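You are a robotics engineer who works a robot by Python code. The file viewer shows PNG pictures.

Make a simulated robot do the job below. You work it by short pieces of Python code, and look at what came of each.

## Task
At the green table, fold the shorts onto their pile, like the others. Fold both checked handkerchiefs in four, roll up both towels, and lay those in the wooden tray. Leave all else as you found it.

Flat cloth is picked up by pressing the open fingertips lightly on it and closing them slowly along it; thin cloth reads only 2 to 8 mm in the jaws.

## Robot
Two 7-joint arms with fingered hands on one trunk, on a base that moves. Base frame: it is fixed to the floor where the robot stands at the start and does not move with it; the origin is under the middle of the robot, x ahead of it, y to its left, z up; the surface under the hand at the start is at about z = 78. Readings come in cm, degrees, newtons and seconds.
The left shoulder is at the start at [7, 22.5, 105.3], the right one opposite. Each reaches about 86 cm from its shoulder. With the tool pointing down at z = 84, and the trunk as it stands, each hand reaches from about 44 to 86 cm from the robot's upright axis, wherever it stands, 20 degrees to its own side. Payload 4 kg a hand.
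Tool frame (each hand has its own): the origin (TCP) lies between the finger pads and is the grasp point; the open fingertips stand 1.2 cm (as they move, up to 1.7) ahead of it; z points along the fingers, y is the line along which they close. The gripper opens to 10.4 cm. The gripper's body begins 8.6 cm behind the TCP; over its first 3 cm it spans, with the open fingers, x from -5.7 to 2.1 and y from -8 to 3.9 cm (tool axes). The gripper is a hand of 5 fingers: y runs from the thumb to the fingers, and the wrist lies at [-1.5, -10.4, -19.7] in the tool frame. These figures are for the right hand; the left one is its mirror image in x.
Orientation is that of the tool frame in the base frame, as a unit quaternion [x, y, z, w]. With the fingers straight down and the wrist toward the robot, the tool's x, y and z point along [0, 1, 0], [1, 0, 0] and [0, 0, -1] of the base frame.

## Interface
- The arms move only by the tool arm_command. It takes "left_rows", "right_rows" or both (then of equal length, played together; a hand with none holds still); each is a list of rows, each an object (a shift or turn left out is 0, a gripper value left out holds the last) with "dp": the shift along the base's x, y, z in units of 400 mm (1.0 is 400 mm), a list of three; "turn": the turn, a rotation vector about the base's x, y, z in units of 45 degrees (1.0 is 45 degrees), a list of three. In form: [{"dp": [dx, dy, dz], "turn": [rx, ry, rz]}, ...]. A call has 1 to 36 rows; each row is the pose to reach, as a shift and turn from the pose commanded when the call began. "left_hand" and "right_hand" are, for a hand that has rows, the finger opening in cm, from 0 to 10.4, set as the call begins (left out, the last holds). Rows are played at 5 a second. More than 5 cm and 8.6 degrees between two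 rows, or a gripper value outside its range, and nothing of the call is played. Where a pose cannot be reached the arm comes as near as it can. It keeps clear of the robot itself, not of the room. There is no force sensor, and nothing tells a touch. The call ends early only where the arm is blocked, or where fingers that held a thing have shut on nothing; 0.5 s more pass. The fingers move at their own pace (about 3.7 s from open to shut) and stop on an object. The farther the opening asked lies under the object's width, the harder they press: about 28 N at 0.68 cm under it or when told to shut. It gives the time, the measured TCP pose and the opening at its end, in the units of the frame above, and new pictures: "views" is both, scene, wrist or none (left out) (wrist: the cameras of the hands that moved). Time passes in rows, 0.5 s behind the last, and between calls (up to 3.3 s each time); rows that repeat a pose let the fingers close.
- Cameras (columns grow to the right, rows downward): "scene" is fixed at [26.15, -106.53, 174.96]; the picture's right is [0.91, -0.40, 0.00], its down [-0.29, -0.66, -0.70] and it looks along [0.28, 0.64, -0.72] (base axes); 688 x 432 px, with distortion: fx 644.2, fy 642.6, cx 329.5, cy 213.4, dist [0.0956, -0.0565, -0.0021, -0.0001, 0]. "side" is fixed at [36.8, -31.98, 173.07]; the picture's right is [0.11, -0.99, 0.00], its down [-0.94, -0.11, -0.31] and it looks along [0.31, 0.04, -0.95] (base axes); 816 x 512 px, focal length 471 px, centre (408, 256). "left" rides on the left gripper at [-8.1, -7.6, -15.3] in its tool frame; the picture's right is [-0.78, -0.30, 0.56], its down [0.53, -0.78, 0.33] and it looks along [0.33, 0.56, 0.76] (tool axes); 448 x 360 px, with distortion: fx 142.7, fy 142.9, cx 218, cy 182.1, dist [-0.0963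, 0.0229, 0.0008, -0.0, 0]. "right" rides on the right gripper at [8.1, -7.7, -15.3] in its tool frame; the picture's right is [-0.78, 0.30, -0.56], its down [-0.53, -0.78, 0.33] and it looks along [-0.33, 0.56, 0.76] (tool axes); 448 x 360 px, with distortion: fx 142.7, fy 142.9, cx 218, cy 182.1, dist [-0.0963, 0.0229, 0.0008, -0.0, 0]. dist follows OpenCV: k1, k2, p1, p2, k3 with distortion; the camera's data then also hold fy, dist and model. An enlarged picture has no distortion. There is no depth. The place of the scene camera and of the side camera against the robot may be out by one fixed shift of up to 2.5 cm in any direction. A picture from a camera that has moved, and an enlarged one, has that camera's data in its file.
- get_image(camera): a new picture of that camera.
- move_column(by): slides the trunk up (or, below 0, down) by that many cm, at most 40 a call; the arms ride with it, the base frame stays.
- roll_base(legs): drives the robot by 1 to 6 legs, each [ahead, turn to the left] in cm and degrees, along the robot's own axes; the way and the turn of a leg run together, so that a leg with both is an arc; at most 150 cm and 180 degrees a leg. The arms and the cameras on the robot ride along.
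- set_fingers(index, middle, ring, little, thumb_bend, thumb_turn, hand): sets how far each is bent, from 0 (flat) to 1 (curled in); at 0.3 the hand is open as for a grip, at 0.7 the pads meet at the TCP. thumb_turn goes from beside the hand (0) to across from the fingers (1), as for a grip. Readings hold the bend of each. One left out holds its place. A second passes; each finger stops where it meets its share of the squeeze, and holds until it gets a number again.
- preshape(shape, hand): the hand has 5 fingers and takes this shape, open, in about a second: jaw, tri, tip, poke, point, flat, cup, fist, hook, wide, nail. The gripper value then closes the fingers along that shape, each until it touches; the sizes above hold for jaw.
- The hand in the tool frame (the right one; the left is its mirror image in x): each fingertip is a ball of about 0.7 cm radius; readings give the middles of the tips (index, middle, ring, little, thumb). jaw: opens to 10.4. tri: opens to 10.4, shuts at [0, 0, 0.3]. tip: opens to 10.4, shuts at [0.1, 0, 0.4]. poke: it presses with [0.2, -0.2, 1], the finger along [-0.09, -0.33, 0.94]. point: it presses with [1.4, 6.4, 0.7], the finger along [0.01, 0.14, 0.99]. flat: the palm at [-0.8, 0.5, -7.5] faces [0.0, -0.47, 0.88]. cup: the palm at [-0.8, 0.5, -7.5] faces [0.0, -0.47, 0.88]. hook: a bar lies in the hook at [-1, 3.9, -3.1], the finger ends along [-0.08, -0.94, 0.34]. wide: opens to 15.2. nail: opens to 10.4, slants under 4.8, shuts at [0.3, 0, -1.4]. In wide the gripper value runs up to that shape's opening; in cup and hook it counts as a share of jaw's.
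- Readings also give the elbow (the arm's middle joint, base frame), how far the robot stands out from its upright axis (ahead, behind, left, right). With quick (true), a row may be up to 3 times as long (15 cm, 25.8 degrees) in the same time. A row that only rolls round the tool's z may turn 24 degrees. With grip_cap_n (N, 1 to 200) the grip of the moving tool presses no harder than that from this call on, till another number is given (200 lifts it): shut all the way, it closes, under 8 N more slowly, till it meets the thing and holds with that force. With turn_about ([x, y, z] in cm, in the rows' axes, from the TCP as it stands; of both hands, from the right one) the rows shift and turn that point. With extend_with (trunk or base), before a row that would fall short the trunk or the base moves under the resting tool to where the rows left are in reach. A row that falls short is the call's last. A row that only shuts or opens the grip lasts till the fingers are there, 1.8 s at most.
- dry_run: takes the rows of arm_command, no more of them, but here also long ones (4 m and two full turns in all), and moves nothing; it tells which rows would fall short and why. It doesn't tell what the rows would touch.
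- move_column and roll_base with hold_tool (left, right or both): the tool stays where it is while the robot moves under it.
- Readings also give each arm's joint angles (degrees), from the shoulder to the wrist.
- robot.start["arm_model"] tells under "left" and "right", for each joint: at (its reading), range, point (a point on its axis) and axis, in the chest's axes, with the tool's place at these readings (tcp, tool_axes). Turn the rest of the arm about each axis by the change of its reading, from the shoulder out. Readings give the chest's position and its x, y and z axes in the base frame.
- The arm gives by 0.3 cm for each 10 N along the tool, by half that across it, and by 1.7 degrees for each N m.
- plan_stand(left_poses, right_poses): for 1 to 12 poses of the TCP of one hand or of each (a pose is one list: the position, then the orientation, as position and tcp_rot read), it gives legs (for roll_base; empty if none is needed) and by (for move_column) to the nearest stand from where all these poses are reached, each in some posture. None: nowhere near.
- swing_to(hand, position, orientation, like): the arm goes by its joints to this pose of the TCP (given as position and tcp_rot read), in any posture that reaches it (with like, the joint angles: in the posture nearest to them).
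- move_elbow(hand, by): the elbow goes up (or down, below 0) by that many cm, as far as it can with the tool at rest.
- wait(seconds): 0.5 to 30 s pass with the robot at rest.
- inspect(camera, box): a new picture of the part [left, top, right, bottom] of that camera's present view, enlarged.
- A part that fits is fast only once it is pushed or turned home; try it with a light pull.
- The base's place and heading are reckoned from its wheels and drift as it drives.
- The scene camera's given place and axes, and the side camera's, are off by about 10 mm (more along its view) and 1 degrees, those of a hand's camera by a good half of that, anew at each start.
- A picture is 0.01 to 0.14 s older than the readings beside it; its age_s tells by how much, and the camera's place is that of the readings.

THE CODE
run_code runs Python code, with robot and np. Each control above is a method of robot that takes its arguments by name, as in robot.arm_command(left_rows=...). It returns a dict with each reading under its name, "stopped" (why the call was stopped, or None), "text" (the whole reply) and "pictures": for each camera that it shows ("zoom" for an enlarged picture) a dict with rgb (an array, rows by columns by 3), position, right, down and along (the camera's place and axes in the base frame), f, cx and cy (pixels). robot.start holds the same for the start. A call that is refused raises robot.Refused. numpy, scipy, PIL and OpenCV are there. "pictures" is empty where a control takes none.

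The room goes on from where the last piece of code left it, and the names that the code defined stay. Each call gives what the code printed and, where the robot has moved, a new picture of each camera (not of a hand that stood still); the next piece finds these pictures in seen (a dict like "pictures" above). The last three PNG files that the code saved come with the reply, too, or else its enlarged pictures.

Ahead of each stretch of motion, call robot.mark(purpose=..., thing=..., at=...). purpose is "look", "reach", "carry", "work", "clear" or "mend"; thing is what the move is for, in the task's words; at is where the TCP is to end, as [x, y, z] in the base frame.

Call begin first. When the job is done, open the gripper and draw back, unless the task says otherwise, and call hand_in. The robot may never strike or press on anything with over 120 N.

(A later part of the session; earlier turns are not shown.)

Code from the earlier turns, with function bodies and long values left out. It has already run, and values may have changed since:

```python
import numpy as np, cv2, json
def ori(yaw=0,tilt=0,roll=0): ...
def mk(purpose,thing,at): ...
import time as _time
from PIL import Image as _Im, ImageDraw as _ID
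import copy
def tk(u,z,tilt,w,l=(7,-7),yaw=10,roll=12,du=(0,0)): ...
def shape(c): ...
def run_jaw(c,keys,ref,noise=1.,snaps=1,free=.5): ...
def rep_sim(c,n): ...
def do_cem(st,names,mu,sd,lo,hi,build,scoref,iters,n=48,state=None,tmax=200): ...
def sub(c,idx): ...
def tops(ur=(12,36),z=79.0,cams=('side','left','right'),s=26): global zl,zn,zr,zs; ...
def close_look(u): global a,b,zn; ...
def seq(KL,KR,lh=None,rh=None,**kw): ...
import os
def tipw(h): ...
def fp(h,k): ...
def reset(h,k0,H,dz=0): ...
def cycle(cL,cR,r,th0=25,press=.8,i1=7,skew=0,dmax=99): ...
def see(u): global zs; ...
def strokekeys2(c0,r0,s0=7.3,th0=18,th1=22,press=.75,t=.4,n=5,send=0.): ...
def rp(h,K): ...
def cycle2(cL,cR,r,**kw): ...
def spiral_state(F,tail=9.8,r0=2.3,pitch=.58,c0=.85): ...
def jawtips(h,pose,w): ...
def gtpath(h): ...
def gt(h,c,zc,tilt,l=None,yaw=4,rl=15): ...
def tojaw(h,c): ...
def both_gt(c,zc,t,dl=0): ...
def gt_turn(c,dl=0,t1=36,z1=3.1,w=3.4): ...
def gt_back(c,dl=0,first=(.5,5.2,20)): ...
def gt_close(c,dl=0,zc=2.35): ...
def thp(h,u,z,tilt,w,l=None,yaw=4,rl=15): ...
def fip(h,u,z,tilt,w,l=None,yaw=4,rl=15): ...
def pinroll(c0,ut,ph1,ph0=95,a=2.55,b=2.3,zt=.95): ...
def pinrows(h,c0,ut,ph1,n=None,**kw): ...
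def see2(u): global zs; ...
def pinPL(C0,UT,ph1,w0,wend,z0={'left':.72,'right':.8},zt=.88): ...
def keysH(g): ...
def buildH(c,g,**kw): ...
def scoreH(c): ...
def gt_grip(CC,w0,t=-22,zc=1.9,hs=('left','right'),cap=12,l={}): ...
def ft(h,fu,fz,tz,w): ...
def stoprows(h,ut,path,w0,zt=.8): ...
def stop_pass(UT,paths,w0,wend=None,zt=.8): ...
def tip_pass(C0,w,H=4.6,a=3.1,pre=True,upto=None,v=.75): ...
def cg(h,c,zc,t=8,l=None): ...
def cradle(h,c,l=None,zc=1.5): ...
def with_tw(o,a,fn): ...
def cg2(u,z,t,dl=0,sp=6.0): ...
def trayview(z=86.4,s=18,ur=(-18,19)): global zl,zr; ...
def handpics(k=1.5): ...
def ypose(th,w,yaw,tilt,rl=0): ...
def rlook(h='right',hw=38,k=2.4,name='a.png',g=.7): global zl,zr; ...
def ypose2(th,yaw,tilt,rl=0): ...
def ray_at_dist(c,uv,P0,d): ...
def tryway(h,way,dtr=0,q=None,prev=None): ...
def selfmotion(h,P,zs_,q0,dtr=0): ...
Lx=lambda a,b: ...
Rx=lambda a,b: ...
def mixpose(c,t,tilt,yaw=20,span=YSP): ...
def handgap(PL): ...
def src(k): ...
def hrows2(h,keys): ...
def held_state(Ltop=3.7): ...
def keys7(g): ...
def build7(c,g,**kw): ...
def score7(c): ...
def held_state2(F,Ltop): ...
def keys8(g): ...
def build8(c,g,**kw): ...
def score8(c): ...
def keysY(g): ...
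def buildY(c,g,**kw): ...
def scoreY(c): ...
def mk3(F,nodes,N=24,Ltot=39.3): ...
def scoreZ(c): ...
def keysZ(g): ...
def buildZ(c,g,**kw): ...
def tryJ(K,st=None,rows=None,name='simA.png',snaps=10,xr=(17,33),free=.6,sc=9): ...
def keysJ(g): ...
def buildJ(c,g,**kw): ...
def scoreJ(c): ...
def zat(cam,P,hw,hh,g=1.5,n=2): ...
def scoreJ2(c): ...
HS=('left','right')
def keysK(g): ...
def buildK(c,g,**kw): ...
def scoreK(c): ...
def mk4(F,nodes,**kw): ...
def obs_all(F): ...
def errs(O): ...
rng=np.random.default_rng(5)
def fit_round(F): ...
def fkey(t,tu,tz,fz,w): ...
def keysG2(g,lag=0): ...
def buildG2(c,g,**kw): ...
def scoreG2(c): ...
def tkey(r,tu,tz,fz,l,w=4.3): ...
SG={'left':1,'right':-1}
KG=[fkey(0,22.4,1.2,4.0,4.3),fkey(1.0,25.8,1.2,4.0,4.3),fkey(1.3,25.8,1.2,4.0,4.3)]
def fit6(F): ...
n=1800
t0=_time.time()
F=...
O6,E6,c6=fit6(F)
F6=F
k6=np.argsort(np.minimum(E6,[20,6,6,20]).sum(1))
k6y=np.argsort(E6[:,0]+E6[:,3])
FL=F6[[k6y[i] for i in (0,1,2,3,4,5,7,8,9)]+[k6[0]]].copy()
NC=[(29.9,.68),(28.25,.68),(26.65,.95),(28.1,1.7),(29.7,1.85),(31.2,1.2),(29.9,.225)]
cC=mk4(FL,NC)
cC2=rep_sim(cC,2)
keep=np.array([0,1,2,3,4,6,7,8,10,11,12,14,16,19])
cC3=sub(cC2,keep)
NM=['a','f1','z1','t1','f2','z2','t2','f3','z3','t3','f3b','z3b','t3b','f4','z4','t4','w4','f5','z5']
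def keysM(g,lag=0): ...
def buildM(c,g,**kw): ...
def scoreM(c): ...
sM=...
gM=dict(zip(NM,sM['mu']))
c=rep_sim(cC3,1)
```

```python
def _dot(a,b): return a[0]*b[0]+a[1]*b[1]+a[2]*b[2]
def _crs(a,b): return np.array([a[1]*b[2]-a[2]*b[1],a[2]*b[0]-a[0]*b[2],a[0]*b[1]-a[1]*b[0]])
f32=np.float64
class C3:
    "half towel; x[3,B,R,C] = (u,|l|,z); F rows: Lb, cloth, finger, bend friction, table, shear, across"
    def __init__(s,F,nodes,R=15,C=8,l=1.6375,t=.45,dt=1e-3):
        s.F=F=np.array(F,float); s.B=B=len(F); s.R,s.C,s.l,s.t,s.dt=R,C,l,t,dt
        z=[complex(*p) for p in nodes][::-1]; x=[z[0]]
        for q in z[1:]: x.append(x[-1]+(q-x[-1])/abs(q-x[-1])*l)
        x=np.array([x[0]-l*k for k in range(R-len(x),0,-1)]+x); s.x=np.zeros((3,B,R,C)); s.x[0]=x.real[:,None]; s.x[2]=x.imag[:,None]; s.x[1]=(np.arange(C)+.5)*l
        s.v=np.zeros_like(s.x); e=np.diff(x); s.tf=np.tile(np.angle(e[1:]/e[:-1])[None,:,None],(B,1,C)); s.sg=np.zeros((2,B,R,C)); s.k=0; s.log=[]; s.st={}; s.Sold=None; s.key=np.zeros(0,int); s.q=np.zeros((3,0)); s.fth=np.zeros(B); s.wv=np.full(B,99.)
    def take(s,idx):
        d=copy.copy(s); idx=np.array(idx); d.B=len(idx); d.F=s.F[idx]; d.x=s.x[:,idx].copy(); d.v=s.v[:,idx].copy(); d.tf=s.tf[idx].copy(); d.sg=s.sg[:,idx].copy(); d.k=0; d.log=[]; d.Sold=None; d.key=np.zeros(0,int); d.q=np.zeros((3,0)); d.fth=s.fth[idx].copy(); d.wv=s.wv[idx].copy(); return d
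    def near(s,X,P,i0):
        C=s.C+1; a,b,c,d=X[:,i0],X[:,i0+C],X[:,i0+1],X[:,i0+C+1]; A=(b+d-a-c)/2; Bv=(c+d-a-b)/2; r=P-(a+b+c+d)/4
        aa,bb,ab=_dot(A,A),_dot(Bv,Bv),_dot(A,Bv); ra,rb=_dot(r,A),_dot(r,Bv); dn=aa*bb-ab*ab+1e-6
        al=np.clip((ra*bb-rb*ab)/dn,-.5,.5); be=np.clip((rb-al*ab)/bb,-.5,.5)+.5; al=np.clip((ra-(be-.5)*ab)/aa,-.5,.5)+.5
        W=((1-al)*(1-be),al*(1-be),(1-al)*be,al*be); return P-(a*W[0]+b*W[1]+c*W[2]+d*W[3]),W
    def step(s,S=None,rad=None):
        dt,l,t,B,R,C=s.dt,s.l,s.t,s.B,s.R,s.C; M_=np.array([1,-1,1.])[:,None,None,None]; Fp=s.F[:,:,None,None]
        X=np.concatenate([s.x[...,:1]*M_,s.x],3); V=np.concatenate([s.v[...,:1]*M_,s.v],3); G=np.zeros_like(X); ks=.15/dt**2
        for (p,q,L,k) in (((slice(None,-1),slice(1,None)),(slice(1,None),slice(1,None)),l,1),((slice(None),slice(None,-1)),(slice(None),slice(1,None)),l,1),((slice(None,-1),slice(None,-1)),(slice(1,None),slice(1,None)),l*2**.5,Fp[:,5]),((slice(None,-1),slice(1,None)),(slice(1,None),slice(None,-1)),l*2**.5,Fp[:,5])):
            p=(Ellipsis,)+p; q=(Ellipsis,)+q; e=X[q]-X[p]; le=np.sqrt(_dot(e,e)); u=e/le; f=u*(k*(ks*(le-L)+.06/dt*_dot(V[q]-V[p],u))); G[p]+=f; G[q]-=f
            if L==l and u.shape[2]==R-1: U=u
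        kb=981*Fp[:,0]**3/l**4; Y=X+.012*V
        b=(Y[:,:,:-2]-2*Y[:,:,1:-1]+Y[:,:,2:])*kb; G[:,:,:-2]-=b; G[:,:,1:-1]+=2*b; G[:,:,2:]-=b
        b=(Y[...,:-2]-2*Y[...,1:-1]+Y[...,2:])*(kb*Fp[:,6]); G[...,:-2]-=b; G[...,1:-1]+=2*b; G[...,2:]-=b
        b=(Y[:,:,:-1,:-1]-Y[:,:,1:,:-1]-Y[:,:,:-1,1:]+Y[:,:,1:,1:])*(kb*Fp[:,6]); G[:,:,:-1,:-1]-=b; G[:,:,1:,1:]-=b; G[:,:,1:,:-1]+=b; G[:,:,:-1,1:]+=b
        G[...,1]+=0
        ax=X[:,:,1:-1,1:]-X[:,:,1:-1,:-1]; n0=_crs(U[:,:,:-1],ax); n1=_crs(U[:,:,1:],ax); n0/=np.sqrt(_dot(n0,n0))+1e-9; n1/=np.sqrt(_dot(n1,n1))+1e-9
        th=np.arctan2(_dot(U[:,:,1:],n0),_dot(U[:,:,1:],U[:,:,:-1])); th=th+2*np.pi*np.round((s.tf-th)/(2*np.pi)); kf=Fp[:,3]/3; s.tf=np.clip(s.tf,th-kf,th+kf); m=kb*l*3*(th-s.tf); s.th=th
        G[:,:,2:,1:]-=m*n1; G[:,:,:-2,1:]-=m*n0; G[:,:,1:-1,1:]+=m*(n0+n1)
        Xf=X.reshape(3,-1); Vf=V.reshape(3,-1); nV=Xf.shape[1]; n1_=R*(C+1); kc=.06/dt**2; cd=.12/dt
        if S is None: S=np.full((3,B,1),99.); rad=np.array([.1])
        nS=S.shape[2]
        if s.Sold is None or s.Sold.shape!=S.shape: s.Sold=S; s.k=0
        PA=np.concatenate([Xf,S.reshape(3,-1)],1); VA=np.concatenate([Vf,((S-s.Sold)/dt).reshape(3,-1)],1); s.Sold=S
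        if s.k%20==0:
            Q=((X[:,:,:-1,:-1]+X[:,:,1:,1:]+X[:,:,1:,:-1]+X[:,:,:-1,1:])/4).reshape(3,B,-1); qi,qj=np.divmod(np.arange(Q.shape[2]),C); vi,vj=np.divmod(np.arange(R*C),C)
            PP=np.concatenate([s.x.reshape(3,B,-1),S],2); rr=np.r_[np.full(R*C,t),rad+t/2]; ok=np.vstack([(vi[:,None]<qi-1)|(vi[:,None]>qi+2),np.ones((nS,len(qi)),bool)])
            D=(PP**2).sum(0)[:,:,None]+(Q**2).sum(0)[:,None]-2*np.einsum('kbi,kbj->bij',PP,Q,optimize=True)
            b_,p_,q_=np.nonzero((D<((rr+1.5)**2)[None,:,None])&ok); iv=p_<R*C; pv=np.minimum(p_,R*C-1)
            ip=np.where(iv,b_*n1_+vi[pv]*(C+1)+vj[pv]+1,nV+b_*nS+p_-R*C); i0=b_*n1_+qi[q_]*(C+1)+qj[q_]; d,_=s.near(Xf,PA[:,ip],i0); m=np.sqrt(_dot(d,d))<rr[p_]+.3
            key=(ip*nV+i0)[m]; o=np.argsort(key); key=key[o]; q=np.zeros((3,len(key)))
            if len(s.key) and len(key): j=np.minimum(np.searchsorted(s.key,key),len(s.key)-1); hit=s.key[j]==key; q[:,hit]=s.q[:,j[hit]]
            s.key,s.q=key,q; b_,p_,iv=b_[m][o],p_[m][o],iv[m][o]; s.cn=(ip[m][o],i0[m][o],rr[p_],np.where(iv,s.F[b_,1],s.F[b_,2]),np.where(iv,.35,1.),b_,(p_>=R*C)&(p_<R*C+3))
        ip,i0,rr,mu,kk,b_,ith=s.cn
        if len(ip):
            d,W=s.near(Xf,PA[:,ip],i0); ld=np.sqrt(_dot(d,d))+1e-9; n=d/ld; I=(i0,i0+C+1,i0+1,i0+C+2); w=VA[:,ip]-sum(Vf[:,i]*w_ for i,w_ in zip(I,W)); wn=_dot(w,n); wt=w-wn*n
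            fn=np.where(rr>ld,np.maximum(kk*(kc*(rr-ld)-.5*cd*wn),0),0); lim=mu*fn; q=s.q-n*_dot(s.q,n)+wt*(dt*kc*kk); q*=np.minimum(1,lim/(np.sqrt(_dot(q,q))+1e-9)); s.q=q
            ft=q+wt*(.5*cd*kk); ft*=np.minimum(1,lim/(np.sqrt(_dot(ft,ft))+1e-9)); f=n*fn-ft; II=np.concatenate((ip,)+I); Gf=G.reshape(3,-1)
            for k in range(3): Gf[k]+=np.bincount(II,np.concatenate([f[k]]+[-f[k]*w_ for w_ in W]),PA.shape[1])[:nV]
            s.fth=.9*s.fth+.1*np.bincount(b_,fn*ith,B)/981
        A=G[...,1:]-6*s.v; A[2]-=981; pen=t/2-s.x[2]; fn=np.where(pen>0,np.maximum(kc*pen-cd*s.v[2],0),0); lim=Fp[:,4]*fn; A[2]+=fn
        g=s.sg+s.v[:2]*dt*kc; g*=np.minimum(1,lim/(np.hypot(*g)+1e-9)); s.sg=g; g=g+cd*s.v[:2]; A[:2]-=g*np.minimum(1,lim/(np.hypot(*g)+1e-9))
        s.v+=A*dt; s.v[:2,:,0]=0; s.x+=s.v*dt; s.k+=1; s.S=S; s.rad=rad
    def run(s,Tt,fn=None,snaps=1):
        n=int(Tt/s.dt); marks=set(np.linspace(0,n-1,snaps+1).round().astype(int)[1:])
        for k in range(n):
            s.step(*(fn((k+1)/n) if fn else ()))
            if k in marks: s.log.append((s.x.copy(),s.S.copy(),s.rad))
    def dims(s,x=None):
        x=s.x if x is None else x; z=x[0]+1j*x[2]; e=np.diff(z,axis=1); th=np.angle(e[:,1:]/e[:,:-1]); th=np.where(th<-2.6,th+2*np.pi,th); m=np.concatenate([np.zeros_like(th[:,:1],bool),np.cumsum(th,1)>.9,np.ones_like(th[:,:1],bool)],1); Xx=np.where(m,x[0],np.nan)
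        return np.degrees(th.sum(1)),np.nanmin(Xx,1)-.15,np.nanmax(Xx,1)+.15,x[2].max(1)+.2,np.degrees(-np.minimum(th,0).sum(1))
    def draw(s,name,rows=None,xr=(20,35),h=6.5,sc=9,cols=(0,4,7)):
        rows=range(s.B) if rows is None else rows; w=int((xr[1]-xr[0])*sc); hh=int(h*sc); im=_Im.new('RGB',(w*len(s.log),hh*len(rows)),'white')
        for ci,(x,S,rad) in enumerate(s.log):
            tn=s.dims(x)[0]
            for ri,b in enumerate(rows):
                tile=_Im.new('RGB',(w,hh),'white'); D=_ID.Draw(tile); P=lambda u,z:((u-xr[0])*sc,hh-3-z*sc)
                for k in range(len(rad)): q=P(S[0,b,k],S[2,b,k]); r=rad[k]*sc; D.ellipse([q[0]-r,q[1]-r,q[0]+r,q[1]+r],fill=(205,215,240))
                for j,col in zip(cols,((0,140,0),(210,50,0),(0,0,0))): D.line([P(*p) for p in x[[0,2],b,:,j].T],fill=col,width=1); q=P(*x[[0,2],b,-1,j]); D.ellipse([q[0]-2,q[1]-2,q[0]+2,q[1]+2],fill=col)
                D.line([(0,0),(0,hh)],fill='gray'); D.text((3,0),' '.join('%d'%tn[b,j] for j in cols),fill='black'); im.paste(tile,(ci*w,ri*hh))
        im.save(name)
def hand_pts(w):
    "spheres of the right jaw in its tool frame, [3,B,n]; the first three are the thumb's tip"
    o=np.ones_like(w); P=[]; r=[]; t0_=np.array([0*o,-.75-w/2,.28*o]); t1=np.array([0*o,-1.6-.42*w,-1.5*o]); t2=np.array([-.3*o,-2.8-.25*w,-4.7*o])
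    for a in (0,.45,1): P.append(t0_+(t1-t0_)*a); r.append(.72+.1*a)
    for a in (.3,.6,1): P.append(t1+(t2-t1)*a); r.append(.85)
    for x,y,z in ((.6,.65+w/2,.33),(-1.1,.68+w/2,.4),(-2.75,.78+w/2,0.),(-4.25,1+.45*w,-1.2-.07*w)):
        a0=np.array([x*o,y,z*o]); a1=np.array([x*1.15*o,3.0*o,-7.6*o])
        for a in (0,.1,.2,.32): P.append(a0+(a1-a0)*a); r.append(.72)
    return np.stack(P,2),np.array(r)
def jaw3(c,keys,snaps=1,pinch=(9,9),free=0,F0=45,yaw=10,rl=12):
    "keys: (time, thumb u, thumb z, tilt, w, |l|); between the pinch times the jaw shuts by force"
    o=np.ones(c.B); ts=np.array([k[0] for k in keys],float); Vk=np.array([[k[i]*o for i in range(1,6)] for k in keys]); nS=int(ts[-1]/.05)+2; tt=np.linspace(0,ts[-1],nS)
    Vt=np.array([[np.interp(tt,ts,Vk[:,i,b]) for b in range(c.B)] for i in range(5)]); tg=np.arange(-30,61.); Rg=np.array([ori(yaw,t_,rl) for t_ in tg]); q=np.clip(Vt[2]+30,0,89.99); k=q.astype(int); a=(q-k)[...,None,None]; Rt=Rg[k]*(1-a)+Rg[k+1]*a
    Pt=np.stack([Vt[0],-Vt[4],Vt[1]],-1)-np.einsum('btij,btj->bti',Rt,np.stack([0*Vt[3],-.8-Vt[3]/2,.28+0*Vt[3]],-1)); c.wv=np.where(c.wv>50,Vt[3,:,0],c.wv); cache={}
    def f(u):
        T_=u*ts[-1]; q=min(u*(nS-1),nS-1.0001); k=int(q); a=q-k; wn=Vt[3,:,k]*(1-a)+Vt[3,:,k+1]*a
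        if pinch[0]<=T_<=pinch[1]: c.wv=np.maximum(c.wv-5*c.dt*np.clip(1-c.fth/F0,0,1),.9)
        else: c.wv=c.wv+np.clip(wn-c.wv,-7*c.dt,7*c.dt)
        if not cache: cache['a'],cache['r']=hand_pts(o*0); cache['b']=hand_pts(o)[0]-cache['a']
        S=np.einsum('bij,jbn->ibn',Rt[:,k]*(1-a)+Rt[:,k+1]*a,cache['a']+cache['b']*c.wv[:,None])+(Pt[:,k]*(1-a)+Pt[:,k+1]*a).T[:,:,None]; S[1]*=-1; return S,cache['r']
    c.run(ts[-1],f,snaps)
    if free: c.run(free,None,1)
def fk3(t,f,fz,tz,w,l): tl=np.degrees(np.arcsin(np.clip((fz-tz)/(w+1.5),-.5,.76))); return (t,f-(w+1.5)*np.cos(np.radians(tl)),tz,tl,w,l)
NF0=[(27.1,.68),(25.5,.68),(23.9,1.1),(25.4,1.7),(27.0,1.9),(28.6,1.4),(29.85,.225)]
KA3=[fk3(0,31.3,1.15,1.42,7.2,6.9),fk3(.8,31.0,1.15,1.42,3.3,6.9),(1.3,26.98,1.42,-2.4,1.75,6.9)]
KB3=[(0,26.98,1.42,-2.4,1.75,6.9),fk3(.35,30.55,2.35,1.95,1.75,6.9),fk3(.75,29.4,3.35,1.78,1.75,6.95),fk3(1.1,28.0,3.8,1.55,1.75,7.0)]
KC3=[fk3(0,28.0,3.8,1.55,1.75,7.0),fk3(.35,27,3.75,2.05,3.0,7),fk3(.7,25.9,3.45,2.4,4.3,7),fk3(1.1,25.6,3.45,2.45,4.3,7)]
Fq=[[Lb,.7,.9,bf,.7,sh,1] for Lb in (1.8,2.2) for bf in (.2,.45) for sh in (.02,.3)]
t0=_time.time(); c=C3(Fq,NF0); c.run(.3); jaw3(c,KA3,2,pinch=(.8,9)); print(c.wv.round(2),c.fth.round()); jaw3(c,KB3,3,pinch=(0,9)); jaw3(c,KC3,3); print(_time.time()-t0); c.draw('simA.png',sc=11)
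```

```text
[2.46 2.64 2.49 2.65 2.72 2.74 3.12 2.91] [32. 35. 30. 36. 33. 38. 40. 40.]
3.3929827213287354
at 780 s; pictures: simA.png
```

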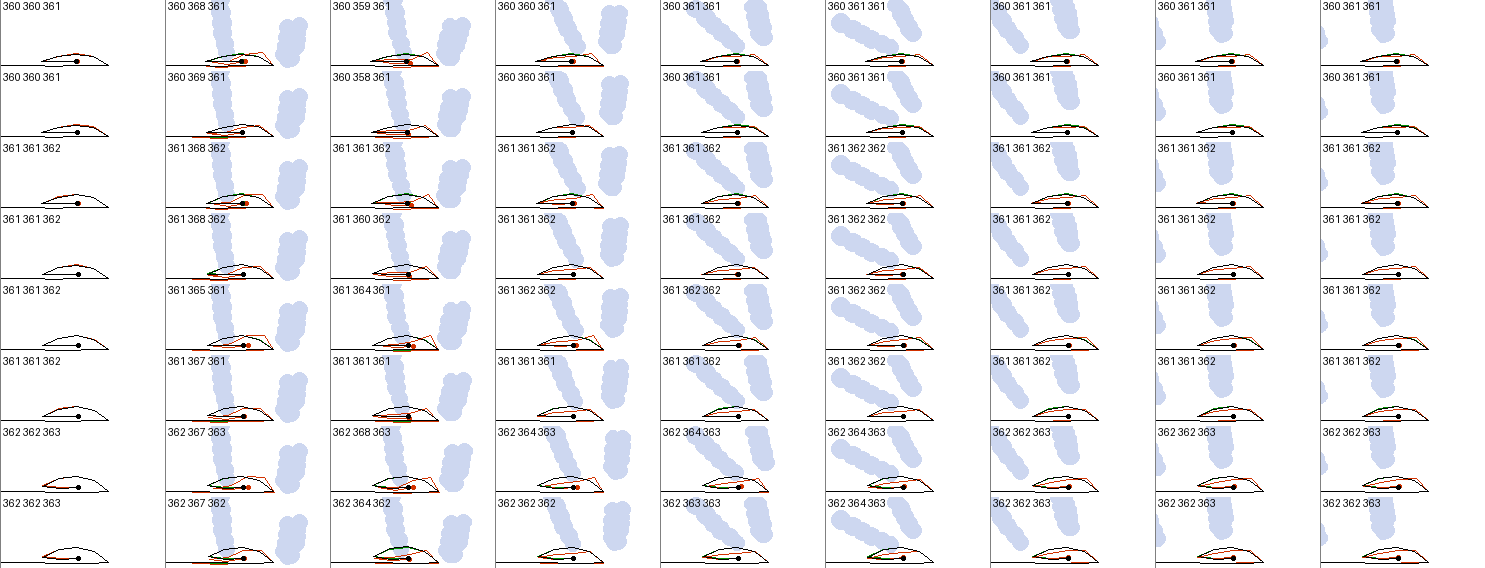

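```python
KD3=[(0,19.9,2.45,10,4.3,7),(.3,21.8,1.42,26,4.3,8.1),(.5,23.2,1.33,28.5,4.3,8.2),(1.0,25.9,1.33,28.5,4.3,8.2),(1.5,26.8,1.33,.5,4.3,8.2),(1.7,26.8,1.33,.5,4.3,8.2)]
def dzk(K,dz): return [k[:2]+(k[2]+dz,)+k[3:] for k in K]
NF0=[(27.1,.68),(25.5,.68),(23.95,1.3),(25.5,1.9),(27.0,1.95),(28.6,1.4),(29.85,.225)]
def replay(P,snaps=1):
    F=P[:,:7].copy(); F[:,5]=np.exp(F[:,5]); dz=P[:,7]; c=C3(F,NF0); c.run(.25); c.log=[]; E=[]; g=lambda v,m,s_:np.minimum(((v-m)/s_)**2,12)
    jaw3(c,dzk(KA3,dz),snaps,pinch=(.8,9),F0=160); tn,a,b,h,_=c.dims(); E.append(g(a[:,0],26.2,.5)+g(b[:,0],29.95,.4)+g(a[:,7],25.0,.7)+g(c.x[1,:,-4:,7].min(1),10.3,.6)+g(h[:,7],3.6,.6)+g(a[:,4],28,1.)); A=(a[:,0],a[:,4],a[:,7],h[:,7])
    jaw3(c,dzk(KB3,dz),snaps,pinch=(0,9),F0=160); tn,a,b,h,_=c.dims(); E.append(g(a[:,0],24.6,.5)+g(b[:,0],28.8,.5)+g(a[:,7],23.3,.7)+g(b[:,7],28.8,.5))
    jaw3(c,KC3,snaps); tn,a,b,h,_=c.dims(); E.append(g(a[:,0],24.1,.5)+g(b[:,0],29.6,.6)+g(a[:,7],23.1,.6)+g(b[:,7],29.9,.5)+g(h[:,7],1.9,.5)+g(tn.mean(1),362,25))
    jaw3(c,dzk(KD3,dz),snaps); tn,a,b,h,_=c.dims(); E.append(g(a[:,0],26.4,.4)+g(b[:,0],31.6,.4)+g(a[:,7],26.8,.6)+g(b[:,7],31.6,.5)+g(h[:,7],2.2,.4)+g(h[:,0],2.2,.5)+g(tn.mean(1),362,25))
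    return c,np.nan_to_num(np.array(E).T,nan=99),np.array(A).T
lo3=np.array([1.4,.25,.5,.02,.5,np.log(.002),.2,-.4]); hi3=np.array([3.0,1.3,1.5,.7,1.0,np.log(.6),1.5,0]); PP=[]; EE=[]; t0=_time.time()
def fit3(n,P=None):
    global PA3,EA3
    if P is None:
        k=np.argsort(EA3.sum(1))[:14]; P=np.clip(PA3[rng.choice(k,n)]+.6*PA3[k].std(0)*rng.standard_normal((n,8)),lo3,hi3)
    c,E,A=replay(P); PP.append(P); EE.append(E); PA3=np.vstack(PP); EA3=np.vstack(EE); print(round(_time.time()-t0),np.sort(E.sum(1))[:5].round(1))
fit3(60,rng.uniform(lo3,hi3,(60,8))); fit3(60,rng.uniform(lo3,hi3,(60,8)))
while _time.time()-t0<200: fit3(50)
k=np.argsort(EA3.sum(1))
for b in k[:14]: print(PA3[b].round(2),EA3[b].round(1))
c,E,A=replay(PA3[k[:8]],2); print(A.round(1)); c.draw('simA.png',sc=11)
```

```text
code449:1: RuntimeWarning: overflow encountered in add
  def _dot(a,b): return a[0]*b[0]+a[1]*b[1]+a[2]*b[2]
code449:1: RuntimeWarning: overflow encountered in multiply
  def _dot(a,b): return a[0]*b[0]+a[1]*b[1]+a[2]*b[2]
code449:23: RuntimeWarning: invalid value encountered in multiply
  p=(Ellipsis,)+p; q=(Ellipsis,)+q; e=X[q]-X[p]; le=np.sqrt(_dot(e,e)); u=e/le; f=u*(k*(ks*(le-L)+.06/dt*_dot(V[q]-V[p],u))); G[p]+=f; G[q]-=f
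code449:63: RuntimeWarning: invalid value encountered in divide
  x=s.x if x is None else x; z=x[0]+1j*x[2]; e=np.diff(z,axis=1); th=np.angle(e[:,1:]/e[:,:-1]); th=np.where(th<-2.6,th+2*np.pi,th); m=np.concatenate([np.zeros_like(th[:,:1],bool),np.cumsum(th,1)>.9,np.ones_like(th[:,:1],bool)],1); Xx=np.where(m,x[0],np.nan)
code449:64: RuntimeWarning: All-NaN slice encountered
  return np.degrees(th.sum(1)),np.nanmin(Xx,1)-.15,np.nanmax(Xx,1)+.15,x[2].max(1)+.2,np.degrees(-np.minimum(th,0).sum(1))
20 [44.5 48.9 58.1 58.2 61.6]
42 [51.5 54.1 57.6 61.7 70.9]
61 [27.4 42.6 44.6 47.1 49.1]
81 [24.3 24.7 25.6 31.7 32. ]
101 [25.1 25.6 26.9 27.5 28.3]
120 [23.8 23.9 24.1 24.3 24.4]
140 [22.9 23.4 23.4 23.6 24. ]
160 [22.  22.1 22.9 23.  23. ]
179 [21.1 21.7 21.7 21.8 22.1]
199 [20.9 21.  21.3 21.3 21.3]
220 [20.6 20.9 20.9 20.9 20.9]
[ 1.54  0.26  1.5   0.08  0.74 -1.07  0.3  -0.35] [9.3 1.3 3.9 6. ]
[ 1.55  0.26  1.5   0.09  0.75 -1.03  0.35 -0.36] [9.5 1.2 4.1 6.1]
[ 1.56  0.26  1.5   0.08  0.74 -1.03  0.37 -0.36] [9.5 1.3 4.  6.1]
[ 1.55  0.26  1.48  0.09  0.77 -1.07  0.36 -0.37] [9.6 1.2 4.  6. ]
[ 1.49  0.25  1.5   0.12  0.83 -1.07  0.5  -0.35] [9.4 1.2 4.2 6.1]
[ 1.54  0.26  1.5   0.1   0.75 -1.07  0.37 -0.36] [9.6 1.2 4.  6. ]
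[ 1.53  0.26  1.49  0.1   0.7  -1.07  0.35 -0.36] [9.5 1.3 4.2 6. ]
[ 1.5   0.25  1.5   0.14  0.83 -1.2   0.4  -0.36] [9.9 1.2 4.  6. ]
[ 1.53  0.25  1.45  0.11  0.74 -1.22  0.2  -0.34] [9.7 1.3 4.1 6. ]
[ 1.54  0.25  1.5   0.12  0.66 -1.12  0.22 -0.32] [9.5 1.4 4.2 6. ]
[ 1.51  0.25  1.5   0.15  0.83 -1.12  0.41 -0.35] [9.9 1.2 4.  6. ]
[ 1.52  0.25  1.5   0.13  0.86 -1.13  0.31 -0.36] [9.8 1.2 4.1 6. ]
[ 1.54  0.26  1.46  0.1   0.73 -1.07  0.31 -0.36] [9.6 1.3 4.3 6. ]
[ 1.53  0.25  1.49  0.14  0.84 -1.12  0.47 -0.35] [9.9 1.2 4.1 6. ]
[[26.1 27.8 25.8  2.7]
 [26.1 27.8 25.8  2.7]
 [26.1 27.8 25.8  2.7]
 [26.1 27.8 25.8  2.6]
 [26.1 27.8 25.8  2.7]
 [26.1 27.8 25.8  2.6]
 [26.1 27.8 25.8  2.6]
 [26.1 27.8 25.8  2.6]]
at 780 s; pictures: simA.png
```

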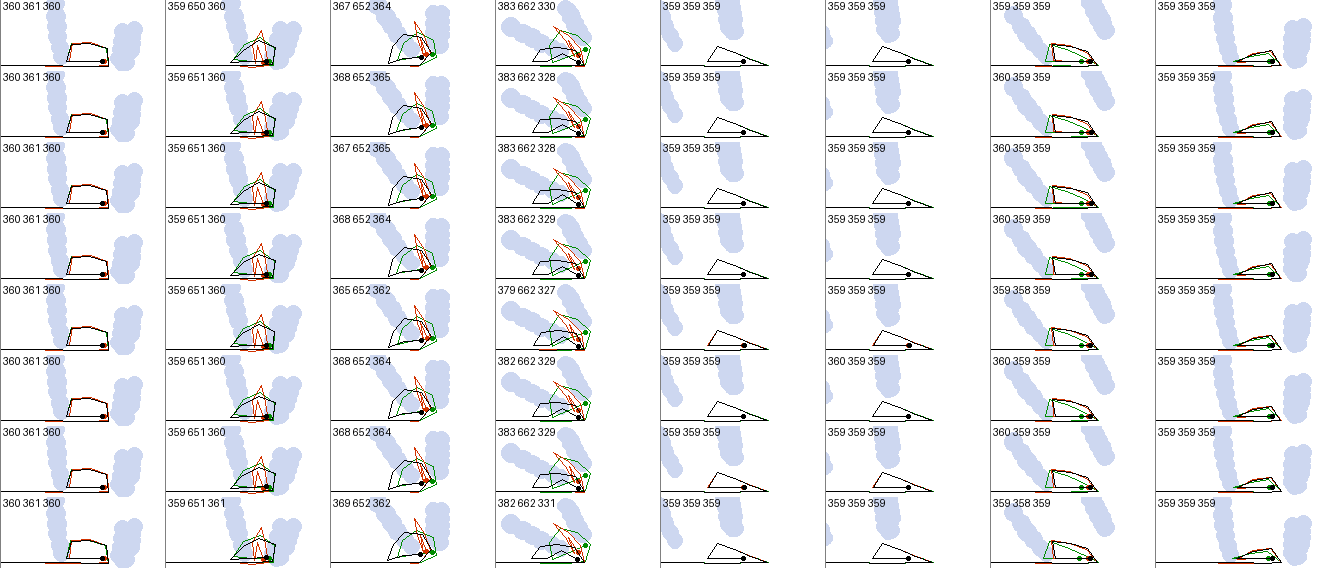

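```python
import multiprocessing as _mp, warnings, pickle
warnings.filterwarnings('ignore')
F3=np.array([[1.55,.26,1.5,.09,.75,.35,.35],[1.75,.45,1.3,.2,.7,.2,.5],[1.9,.6,1.1,.3,.7,.1,.7],[2.15,.65,.85,.35,.7,.15,.5],[1.85,.3,1.2,.3,.7,.05,.4],[2.2,.9,.9,.5,.7,.3,.7]])
c0=C3(F3,[(29.9,.68),(28.25,.68),(26.65,1.05),(28.1,1.8),(29.7,1.9),(31.25,1.15),(29.9,.225)])
jaw3(c0,[(0,25.5,1.1,.5,5.5,8.2),(.4,26.75,1.1,.5,4.3,8.2),(.6,26.75,1.1,.5,4.3,8.2)],2); print(np.round(c0.dims()[1:4],1)[:,:,[0,4,7]].transpose(1,0,2).reshape(6,-1))
def pmap(fn,chunks):
    outs=[]
    for ch in chunks:
        r,w=os.pipe(); pid=os.fork()
        if pid==0:
            try: os.close(r); os.write(w,pickle.dumps(fn(ch)))
            finally: os._exit(0)
        os.close(w); outs.append((pid,r))
    res=[]
    for pid,r in outs:
        with os.fdopen(r,'rb') as fh: res.append(pickle.loads(fh.read()))
        os.waitpid(pid,0)
    return res
def sc3(c,tgt=1.25,Wm=4.2):
    tn=np.degrees(c.th.sum(1)); neg=np.degrees(-np.minimum(c.th,0).sum(1)); _,a,b,h,_=c.dims()
    return (np.clip((tn-360)/180,-1,tgt)-.15*np.maximum(0,b-a-Wm)-.004*np.maximum(0,neg-30)).mean(1)-.1*np.maximum(0,12.0-c.x[1,:,:,7].min(1))
def cem3(st,names,mu,sd,lo,hi,build,iters,n=24,state=None,tmax=240,ne=6):
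    s_=state or {'mu':np.array(mu,float),'sd':np.array(sd,float)}; t0=_time.time()
    def ev(P):
        c=st.take(np.tile(np.arange(st.B),len(P))); return np.nan_to_num(build(c,dict(zip(names,np.repeat(P,st.B,0).T))),nan=-1).reshape(len(P),-1).mean(1)
    for it in range(iters):
        P=np.clip(s_['mu']+s_['sd']*rng.standard_normal((n,len(mu))),lo,hi); P[0]=s_['mu']
        if 'best' in s_: P[1]=s_['best']
        S=np.concatenate(pmap(ev,[P[:n//2],P[n//2:]])); k=np.argsort(-S)[:ne]; wt=np.linspace(2,.6,ne); wt/=wt.sum(); s_['best']=P[k[0]]
        s_['mu']=.2*s_['mu']+.8*wt@P[k]; s_['sd']=.72*s_['sd']+.28*P[k].std(0)+.02*np.array(sd)
        print('%.2f/%.2f/%.2f'%(S[0],S[k[0]],S.mean()),end=' ')
        if _time.time()-t0>tmax: break
    print(); print(dict(zip(names,np.round(s_['mu'],2).tolist()))); return s_
NQ=['l','a','f1','z1','t1','f2','z2','t2','f3','z3','t3','f4','z4','t4','f5','z5','t5','w','f6','z6']
def keysQ(g):
    l=g['l']; return [(0,26.75,1.1,.5,4.3,8.2),fk3(.25,32.55+g['a'],1.1,1.1,4.3,l),fk3(.85,g['f1'],g['z1'],g['t1'],1.75,l),fk3(1.2,g['f2'],g['z2'],g['t2'],1.75,l),fk3(1.55,g['f3'],g['z3'],g['t3'],1.75,l),fk3(1.9,g['f4'],g['z4'],g['t4'],1.75,l),fk3(2.4,g['f5'],g['z5'],g['t5'],g['w'],l),fk3(2.75,g['f6'],g['z6'],2.25,g['w'],l)]
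def buildQ(c,g,snaps=1,jit=1):
    g=dict(g); du=rng.uniform(-.3,.3,c.B)*jit; dz=rng.uniform(-.12,.12,c.B)*jit
    for k in '123456': g['f'+k]=g['f'+k]+du
    for k in '456': g['z'+k]=g['z'+k]+dz
    jaw3(c,keysQ(g),snaps,pinch=(.25,1.9),F0=160); s1=sc3(c); c.run(.35); return (s1+sc3(c))/2
loQ=[6,-1,29,.95,1.05,26,1,1.2,23,1.5,1.4,21,1.5,1.6,20,1.6,1.9,3.4,18,1.8]; hiQ=[9,1.5,33,2.5,2,33,7,6,32,7.5,7,31,6,4.5,30,5,3.2,5.2,28,4.6]
sdQ=[.6,.4,.5,.15,.1,.7,.6,.4,.8,.6,.5,.8,.5,.3,.8,.35,.15,.3,.8,.3]
qa=cem3(c0,NQ,[7.6,-.2,31.6,1.05,1.15,29.6,3.1,1.45,28.4,3.6,1.65,26.8,3.1,1.9,25.6,2.6,2.2,4.1,23.8,2.9],sdQ,loQ,hiQ,buildQ,6,tmax=100)
qb=cem3(c0,NQ,[7.6,-.2,31.6,1.05,1.15,30.0,4.2,2.8,27.4,5.2,3.2,25.4,3.2,2.0,24.6,2.5,2.2,4.1,23.0,2.9],sdQ,loQ,hiQ,buildQ,6,tmax=100)
for q_,nm_ in ((qa,'simA.png'),(qb,'simB.png')):
    c=c0.take(range(6)); print(buildQ(c,dict(zip(NQ,q_['mu'])),9,0).round(2)); c.draw(nm_,sc=10)
```

```text
[[26.9 27.3 27.4 31.7 31.7 31.7  1.4  1.7  1.7]
 [26.7 27.3 27.2 31.7 31.7 31.7  1.2  1.6  1.6]
 [26.6 27.2 26.9 31.7 31.7 31.7  1.3  1.6  1.4]
 [26.8 27.3 27.2 31.7 31.7 31.7  1.6  1.8  1.7]
 [26.6 27.3 26.9 31.7 31.7 31.7  1.2  1.6  1.3]
 [26.7 27.2 27.2 31.6 31.7 31.7  1.9  1.9  1.8]]
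0.23/0.29/0.01 0.29/0.56/0.13 0.32/0.51/0.13 0.12/0.44/0.17 0.35/0.50/0.16 0.35/0.56/0.23 
{'l': 7.01, 'a': 0.1, 'f1': 31.68, 'z1': 1.05, 't1': 1.3, 'f2': 29.68, 'z2': 3.01, 't2': 1.28, 'f3': 27.16, 'z3': 4.08, 't3': 1.5, 'f4': 26.2, 'z4': 3.12, 't4': 1.85, 'f5': 25.55, 'z5': 2.79, 't5': 2.12, 'w': 4.02, 'f6': 24.02, 'z6': 2.54}
-0.15/-0.11/-0.20 -0.14/-0.08/-0.18 -0.09/-0.09/-0.14 -0.10/-0.08/-0.12 -0.09/-0.05/-0.12 -0.08/-0.06/-0.09 
{'l': 8.4, 'a': 0.18, 'f1': 31.14, 'z1': 1.07, 't1': 1.45, 'f2': 30.35, 'z2': 5.4, 't2': 3.0, 'f3': 27.85, 'z3': 5.13, 't3': 3.06, 'f4': 25.2, 'z4': 2.88, 't4': 1.86, 'f5': 25.23, 'z5': 2.1, 't5': 2.15, 'w': 4.43, 'f6': 22.71, 'z6': 2.89}
[-0.34 -0.27  0.91  0.74 -0.33  1.13]
[-0.15 -0.08 -0.09 -0.04 -0.09 -0.01]
at 780 s; pictures: simA.png, simB.png
```

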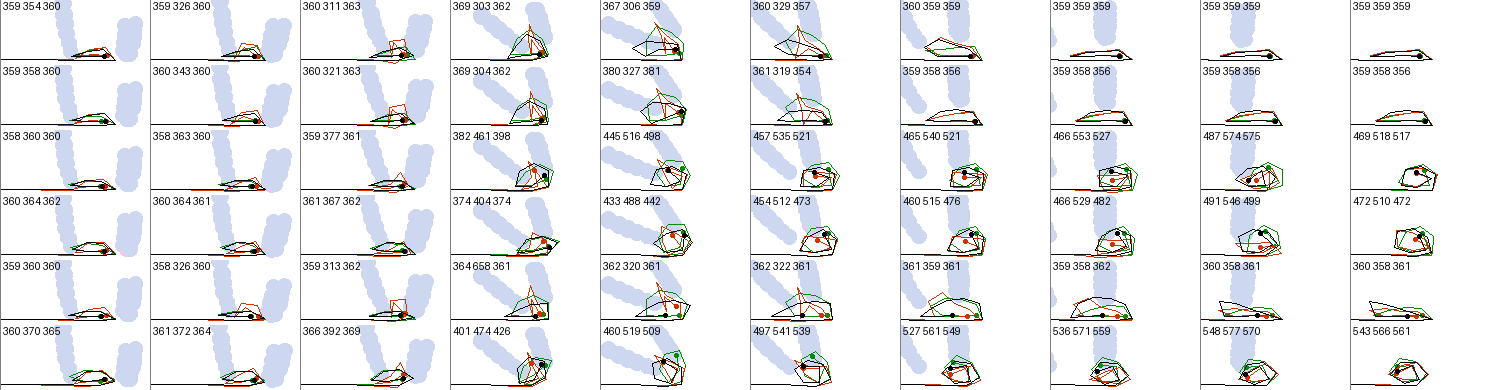

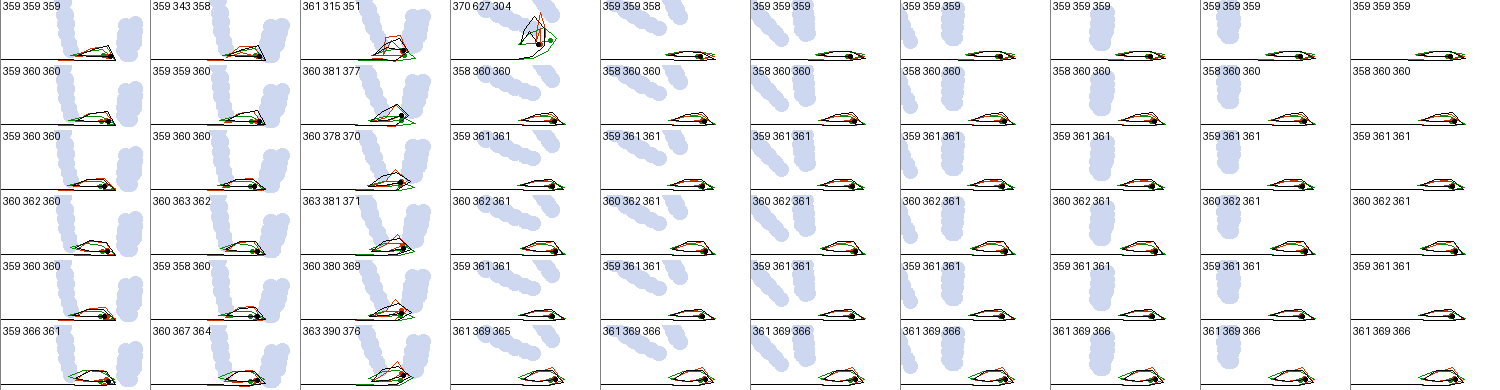

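```python
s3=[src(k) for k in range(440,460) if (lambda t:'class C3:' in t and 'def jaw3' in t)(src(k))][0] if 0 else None
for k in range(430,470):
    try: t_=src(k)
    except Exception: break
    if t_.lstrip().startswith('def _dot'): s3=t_
s3=s3[:s3.index('NF0=')].replace("np.where(iv,.35,1.)","np.where(iv,.6,2.5)").replace("-.5*cd*wn","-.3*cd*wn").replace("(.5*cd*kk)","(.3*cd*kk)").replace("0,1),.9)","0,1),.75)")
exec(s3)
c0=C3(F3,[(29.9,.68),(28.25,.68),(26.65,1.05),(28.1,1.8),(29.7,1.9),(31.25,1.15),(29.9,.225)])
jaw3(c0,[(0,25.2,1.1,.5,5.5,8.2),(.4,26.3,1.1,.5,4.8,8.2),(.6,26.3,1.1,.5,4.8,8.2)],2); c0.run(.3); print(np.round(c0.dims()[1:4],1)[:,:,[0,4,7]].transpose(1,0,2).reshape(6,-1)); c0.wv[:]=99
NR=['l','tu','tz','w0','f1','z1','t1','f2','z2','t2','f3','z3','t3','f4','z4','t4','f5','z5','t5','w','f6','z6']
def keysR(g):
    l=g['l']; tl=np.degrees(np.arcsin(np.clip((1.1-g['tz'])/(g['w0']+1.5),-.27,.5))); w=1.3
    return [(0,g['tu'],g['tz']+1.2,tl,g['w0'],l),(.2,g['tu'],g['tz'],tl,g['w0'],l),fk3(.65,g['f1'],g['z1'],g['t1'],w,l),fk3(1.0,g['f2'],g['z2'],g['t2'],w,l),fk3(1.35,g['f3'],g['z3'],g['t3'],w,l),fk3(1.7,g['f4'],g['z4'],g['t4'],w,l),fk3(2.2,g['f5'],g['z5'],g['t5'],g['w'],l),fk3(2.55,g['f6'],g['z6'],2.25,g['w'],l)]
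def buildR(c,g,snaps=1,jit=1):
    g=dict(g); du=rng.uniform(-.3,.3,c.B)*jit; dz=rng.uniform(-.12,.12,c.B)*jit; g['tu']=g['tu']+du
    for k in '123456': g['f'+k]=g['f'+k]+du
    for k in '456': g['z'+k]=g['z'+k]+dz
    jaw3(c,keysR(g),snaps,pinch=(.2,1.7),F0=300); s1=sc3(c); c.run(.35); return (s1+sc3(c))/2
loR=[5.5,27,1.4,2,29,.95,1.3,26,1,1.4,23,1.5,1.5,21,1.5,1.6,20,1.6,1.9,3.4,18,1.8]; hiR=[9,30.5,2.4,4.5,33,2.5,2.4,33,7,6,32,7.5,7,31,6,4.5,30,5,3.2,5.2,28,4.6]
sdR=[.6,.4,.15,.3,.4,.15,.15,.7,.6,.4,.8,.6,.5,.8,.5,.3,.8,.35,.15,.3,.8,.3]
ra=cem3(c0,NR,[7.0,28.4,1.8,3.0,31.6,1.05,1.7,29.8,3.1,1.9,28.0,3.9,1.9,26.4,3.1,1.9,25.6,2.6,2.2,4.1,23.8,2.8],sdR,loR,hiR,buildR,14,tmax=240)
c=c0.take(range(6)); print(buildR(c,dict(zip(NR,ra['mu'])),10,0).round(2)); c.draw('simA.png',sc=10)
```

```text
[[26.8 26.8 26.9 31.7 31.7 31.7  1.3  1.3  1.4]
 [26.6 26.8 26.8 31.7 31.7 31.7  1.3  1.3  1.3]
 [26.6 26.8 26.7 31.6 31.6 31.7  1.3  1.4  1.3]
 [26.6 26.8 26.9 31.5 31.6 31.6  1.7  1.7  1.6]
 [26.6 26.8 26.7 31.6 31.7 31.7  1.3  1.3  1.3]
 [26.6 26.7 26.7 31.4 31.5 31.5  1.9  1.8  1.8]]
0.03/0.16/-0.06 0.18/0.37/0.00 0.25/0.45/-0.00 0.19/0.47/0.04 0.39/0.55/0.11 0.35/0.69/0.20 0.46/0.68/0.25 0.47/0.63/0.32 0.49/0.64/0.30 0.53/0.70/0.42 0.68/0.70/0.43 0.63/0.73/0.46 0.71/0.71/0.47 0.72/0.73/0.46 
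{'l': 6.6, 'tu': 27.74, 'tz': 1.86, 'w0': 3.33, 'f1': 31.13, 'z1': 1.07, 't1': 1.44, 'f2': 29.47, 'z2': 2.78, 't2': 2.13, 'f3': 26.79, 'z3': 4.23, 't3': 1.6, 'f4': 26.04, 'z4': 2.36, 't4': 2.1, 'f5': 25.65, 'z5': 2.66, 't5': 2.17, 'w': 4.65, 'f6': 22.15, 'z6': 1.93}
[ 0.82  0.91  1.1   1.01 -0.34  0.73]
at 780 s; pictures: simA.png
```

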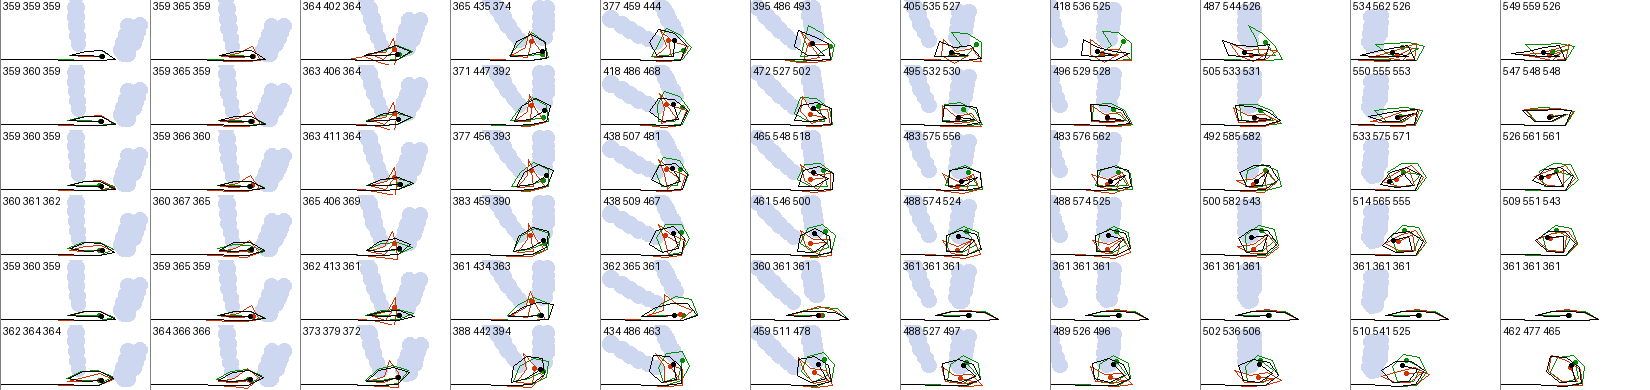

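```python
F3b=np.vstack([F3,[[1.65,.35,1.1,.2,.7,.1,.4],[2.0,.45,1.0,.4,.7,.04,.6],[2.3,.5,1.3,.3,.7,.3,.4],[1.8,.8,1.4,.35,.7,.06,.8]]])
c1=C3(F3b,[(29.8,.68),(28.15,.68),(26.55,1.1),(28.0,1.8),(29.6,1.95),(31.1,1.35),(29.9,.225)]); tu_=np.array([26.3,25.5,26.3,25.5,26.3,25.5,25.6,26.4,25.6,25.5])
jaw3(c1,[(0,25.2,1.1,.5,5.5,8.2),(.4,tu_,1.1,.5,6,8.2),(.5,tu_,1.1,.5,6,8.2)],2); c1.run(.2); print(np.round(c1.dims()[1:4],1)[:,:,[0,4,7]].transpose(1,0,2).reshape(10,-1)); c1.wv[:]=99
def buildR2(c,g,**kw): s_=buildR(c,g,**kw); return s_+.15*(np.minimum(c.dims()[3],3).mean(1)-2.5)
rb={'mu':ra['mu'].copy(),'sd':np.array(sdR)*.6}
rb=cem3(c1,NR,rb['mu'],sdR,loR,hiR,buildR2,14,n=20,state=rb,tmax=255,ne=5)
```

```text
[[26.8 26.8 26.9 31.7 31.7 31.7  1.3  1.3  1.4]
 [26.4 26.4 26.4 31.5 31.5 31.5  1.3  1.3  1.2]
 [26.5 26.7 26.7 31.6 31.6 31.7  1.3  1.3  1.3]
 [26.3 26.3 26.4 31.3 31.2 31.3  2.   2.   1.9]
 [26.5 26.7 26.7 31.6 31.7 31.7  1.3  1.3  1.2]
 [26.3 26.3 26.4 31.2 31.2 31.2  2.   2.   2. ]
 [26.4 26.4 26.4 31.5 31.5 31.5  1.3  1.3  1.2]
 [26.6 26.8 26.9 31.6 31.6 31.7  1.4  1.5  1.5]
 [26.4 26.4 26.4 31.2 31.2 31.2  2.   2.   2. ]
 [26.3 26.3 26.3 31.5 31.5 31.5  1.3  1.3  1.3]]
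0.54/0.55/0.19 0.53/0.53/0.26 0.60/0.60/0.29 0.34/0.58/0.31 0.54/0.66/0.37 0.53/0.57/0.37 0.62/0.62/0.36 0.56/0.62/0.41 0.50/0.62/0.43 0.65/0.66/0.43 0.59/0.60/0.49 
{'l': 6.68, 'tu': 27.6, 'tz': 1.7, 'w0': 3.36, 'f1': 31.11, 'z1': 1.07, 't1': 1.39, 'f2': 29.94, 'z2': 2.61, 't2': 1.8, 'f3': 26.77, 'z3': 3.9, 't3': 1.93, 'f4': 25.87, 'z4': 2.61, 't4': 2.08, 'f5': 25.35, 'z5': 2.67, 't5': 2.21, 'w': 5.04, 'f6': 21.52, 'z6': 1.94}
at 780 s; pictures: none, as the robot has not moved
```

```python
rb=cem3(c1,NR,rb['mu'],sdR,loR,hiR,buildR2,10,n=20,state=rb,tmax=200,ne=5)
c=c1.take(range(10)); print(buildR2(c,dict(zip(NR,rb['mu'])),snaps=10,jit=0).round(2)); c.draw('simA.png',sc=10); print(np.round(keysR(dict(zip(NR,rb['mu']))),2))
```

```text
0.65/0.65/0.49 0.51/0.66/0.49 0.63/0.63/0.49 0.52/0.66/0.52 0.57/0.70/0.53 0.68/0.68/0.50 0.58/0.65/0.48 0.64/0.69/0.53 0.66/0.71/0.54 
{'l': 6.68, 'tu': 27.68, 'tz': 1.66, 'w0': 3.52, 'f1': 31.11, 'z1': 1.04, 't1': 1.4, 'f2': 30.09, 'z2': 2.66, 't2': 1.78, 'f3': 26.72, 'z3': 4.37, 't3': 1.98, 'f4': 25.55, 'z4': 2.57, 't4': 1.99, 'f5': 25.72, 'z5': 3.08, 't5': 2.33, 'w': 4.9, 'f6': 21.4, 'z6': 2.0}
[ 0.86  0.83  0.95  0.82 -0.49  1.03  0.78  0.44  0.81  0.83]
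[[ 0.   27.68  2.86 -6.43  3.52  6.68]
 [ 0.2  27.68  1.66 -6.43  3.52  6.68]
 [ 0.65 28.34  1.4  -7.46  1.3   6.68]
 [ 1.   27.43  1.78 18.2   1.3   6.68]
 [ 1.35 24.9   1.98 49.46  1.3   6.68]
 [ 1.7  22.81  1.99 12.02  1.3   6.68]
 [ 2.2  19.37  2.33  6.75  4.9   6.68]
 [ 2.55 15.01  2.25 -2.26  4.9   6.68]]
at 780 s; pictures: simA.png
```

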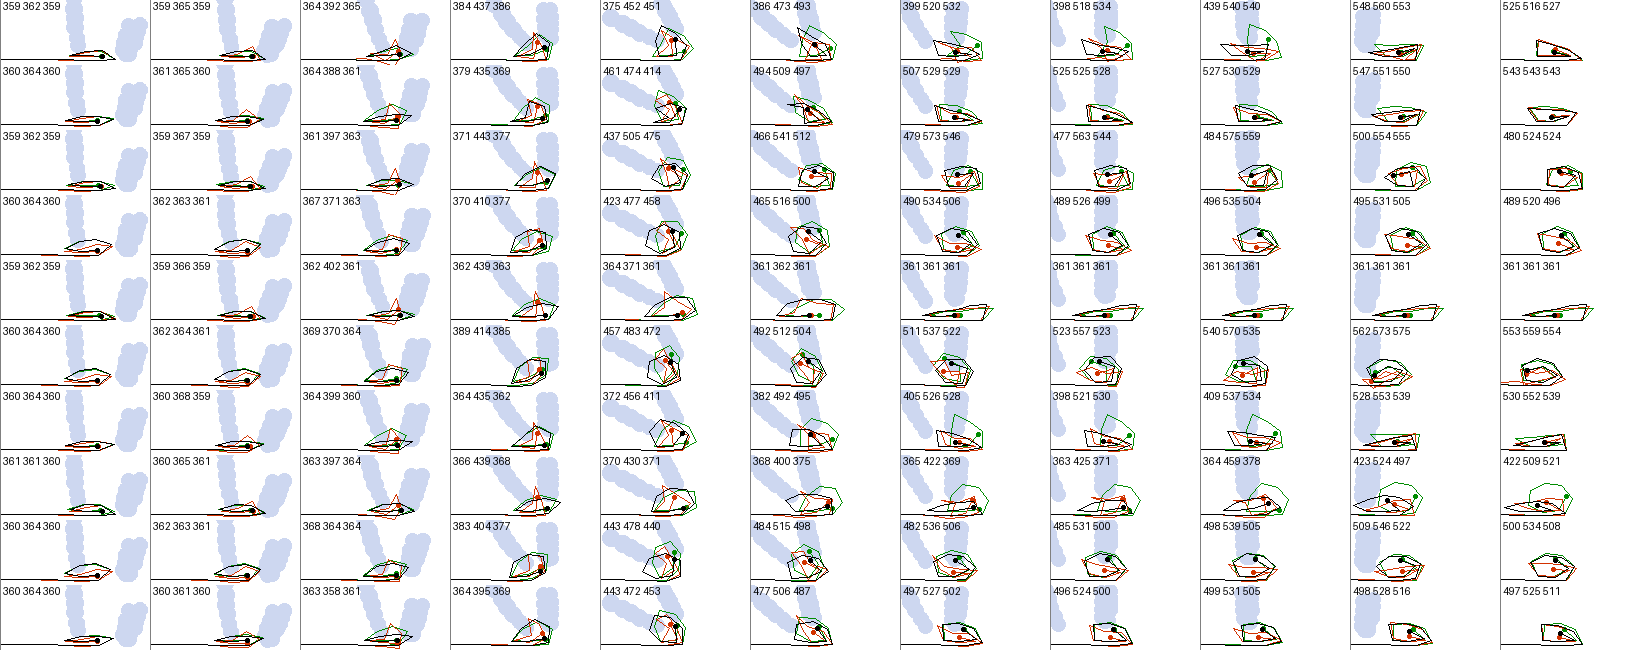

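```python
RF={'left':.35,'right':0.}; LL={'left':6.4,'right':-6.6}; DZ={'left':0,'right':.08}
mk('reach','roll up the yellow towel',tk(27.7,1.8,-6,4.3)[1][0])
seq(*[[(2,26.35+RF[h],2.5,-2,4.3,8.0*SG[h]),(4,27.2+RF[h],3.2,-5,4.3,7.0*SG[h]),(7,27.7+RF[h],1.85+DZ[h],-6.4,4.3,LL[h])] for h in HS])
print(tipw('left'),tipw('right'))
close_look(29); tops(ur=(22,36),z=79.6,cams=('side','left','right'),s=22)
```

```text
left step 0.8 cm 1.5 deg [  84.    3. -109.   28.  108.  -43.   17.] [ 51.  34. 107.] (np.float64(14.8), 'elbow/wallL', 0)
right step 0.8 cm 1.5 deg [  85.    6. -109.   30.  110.  -43.   12.] [ 73.  -7. 107.] (np.float64(16.0), 'wrist/wallB', 6)
[[33.81  4.74  1.4 ]
 [34.    6.48  1.03]
 [34.53  8.12  0.98]
 [35.12  9.76  1.96]
 [28.09  6.5   1.92]] [[33.35 -4.99  1.42]
 [33.72 -6.61  1.07]
 [34.07 -8.27  0.96]
 [34.57 -9.81  1.99]
 [27.78 -6.73  2.15]]
at 783 s; pictures: scene, right, left, side, a.png, pr.png, top.png
```

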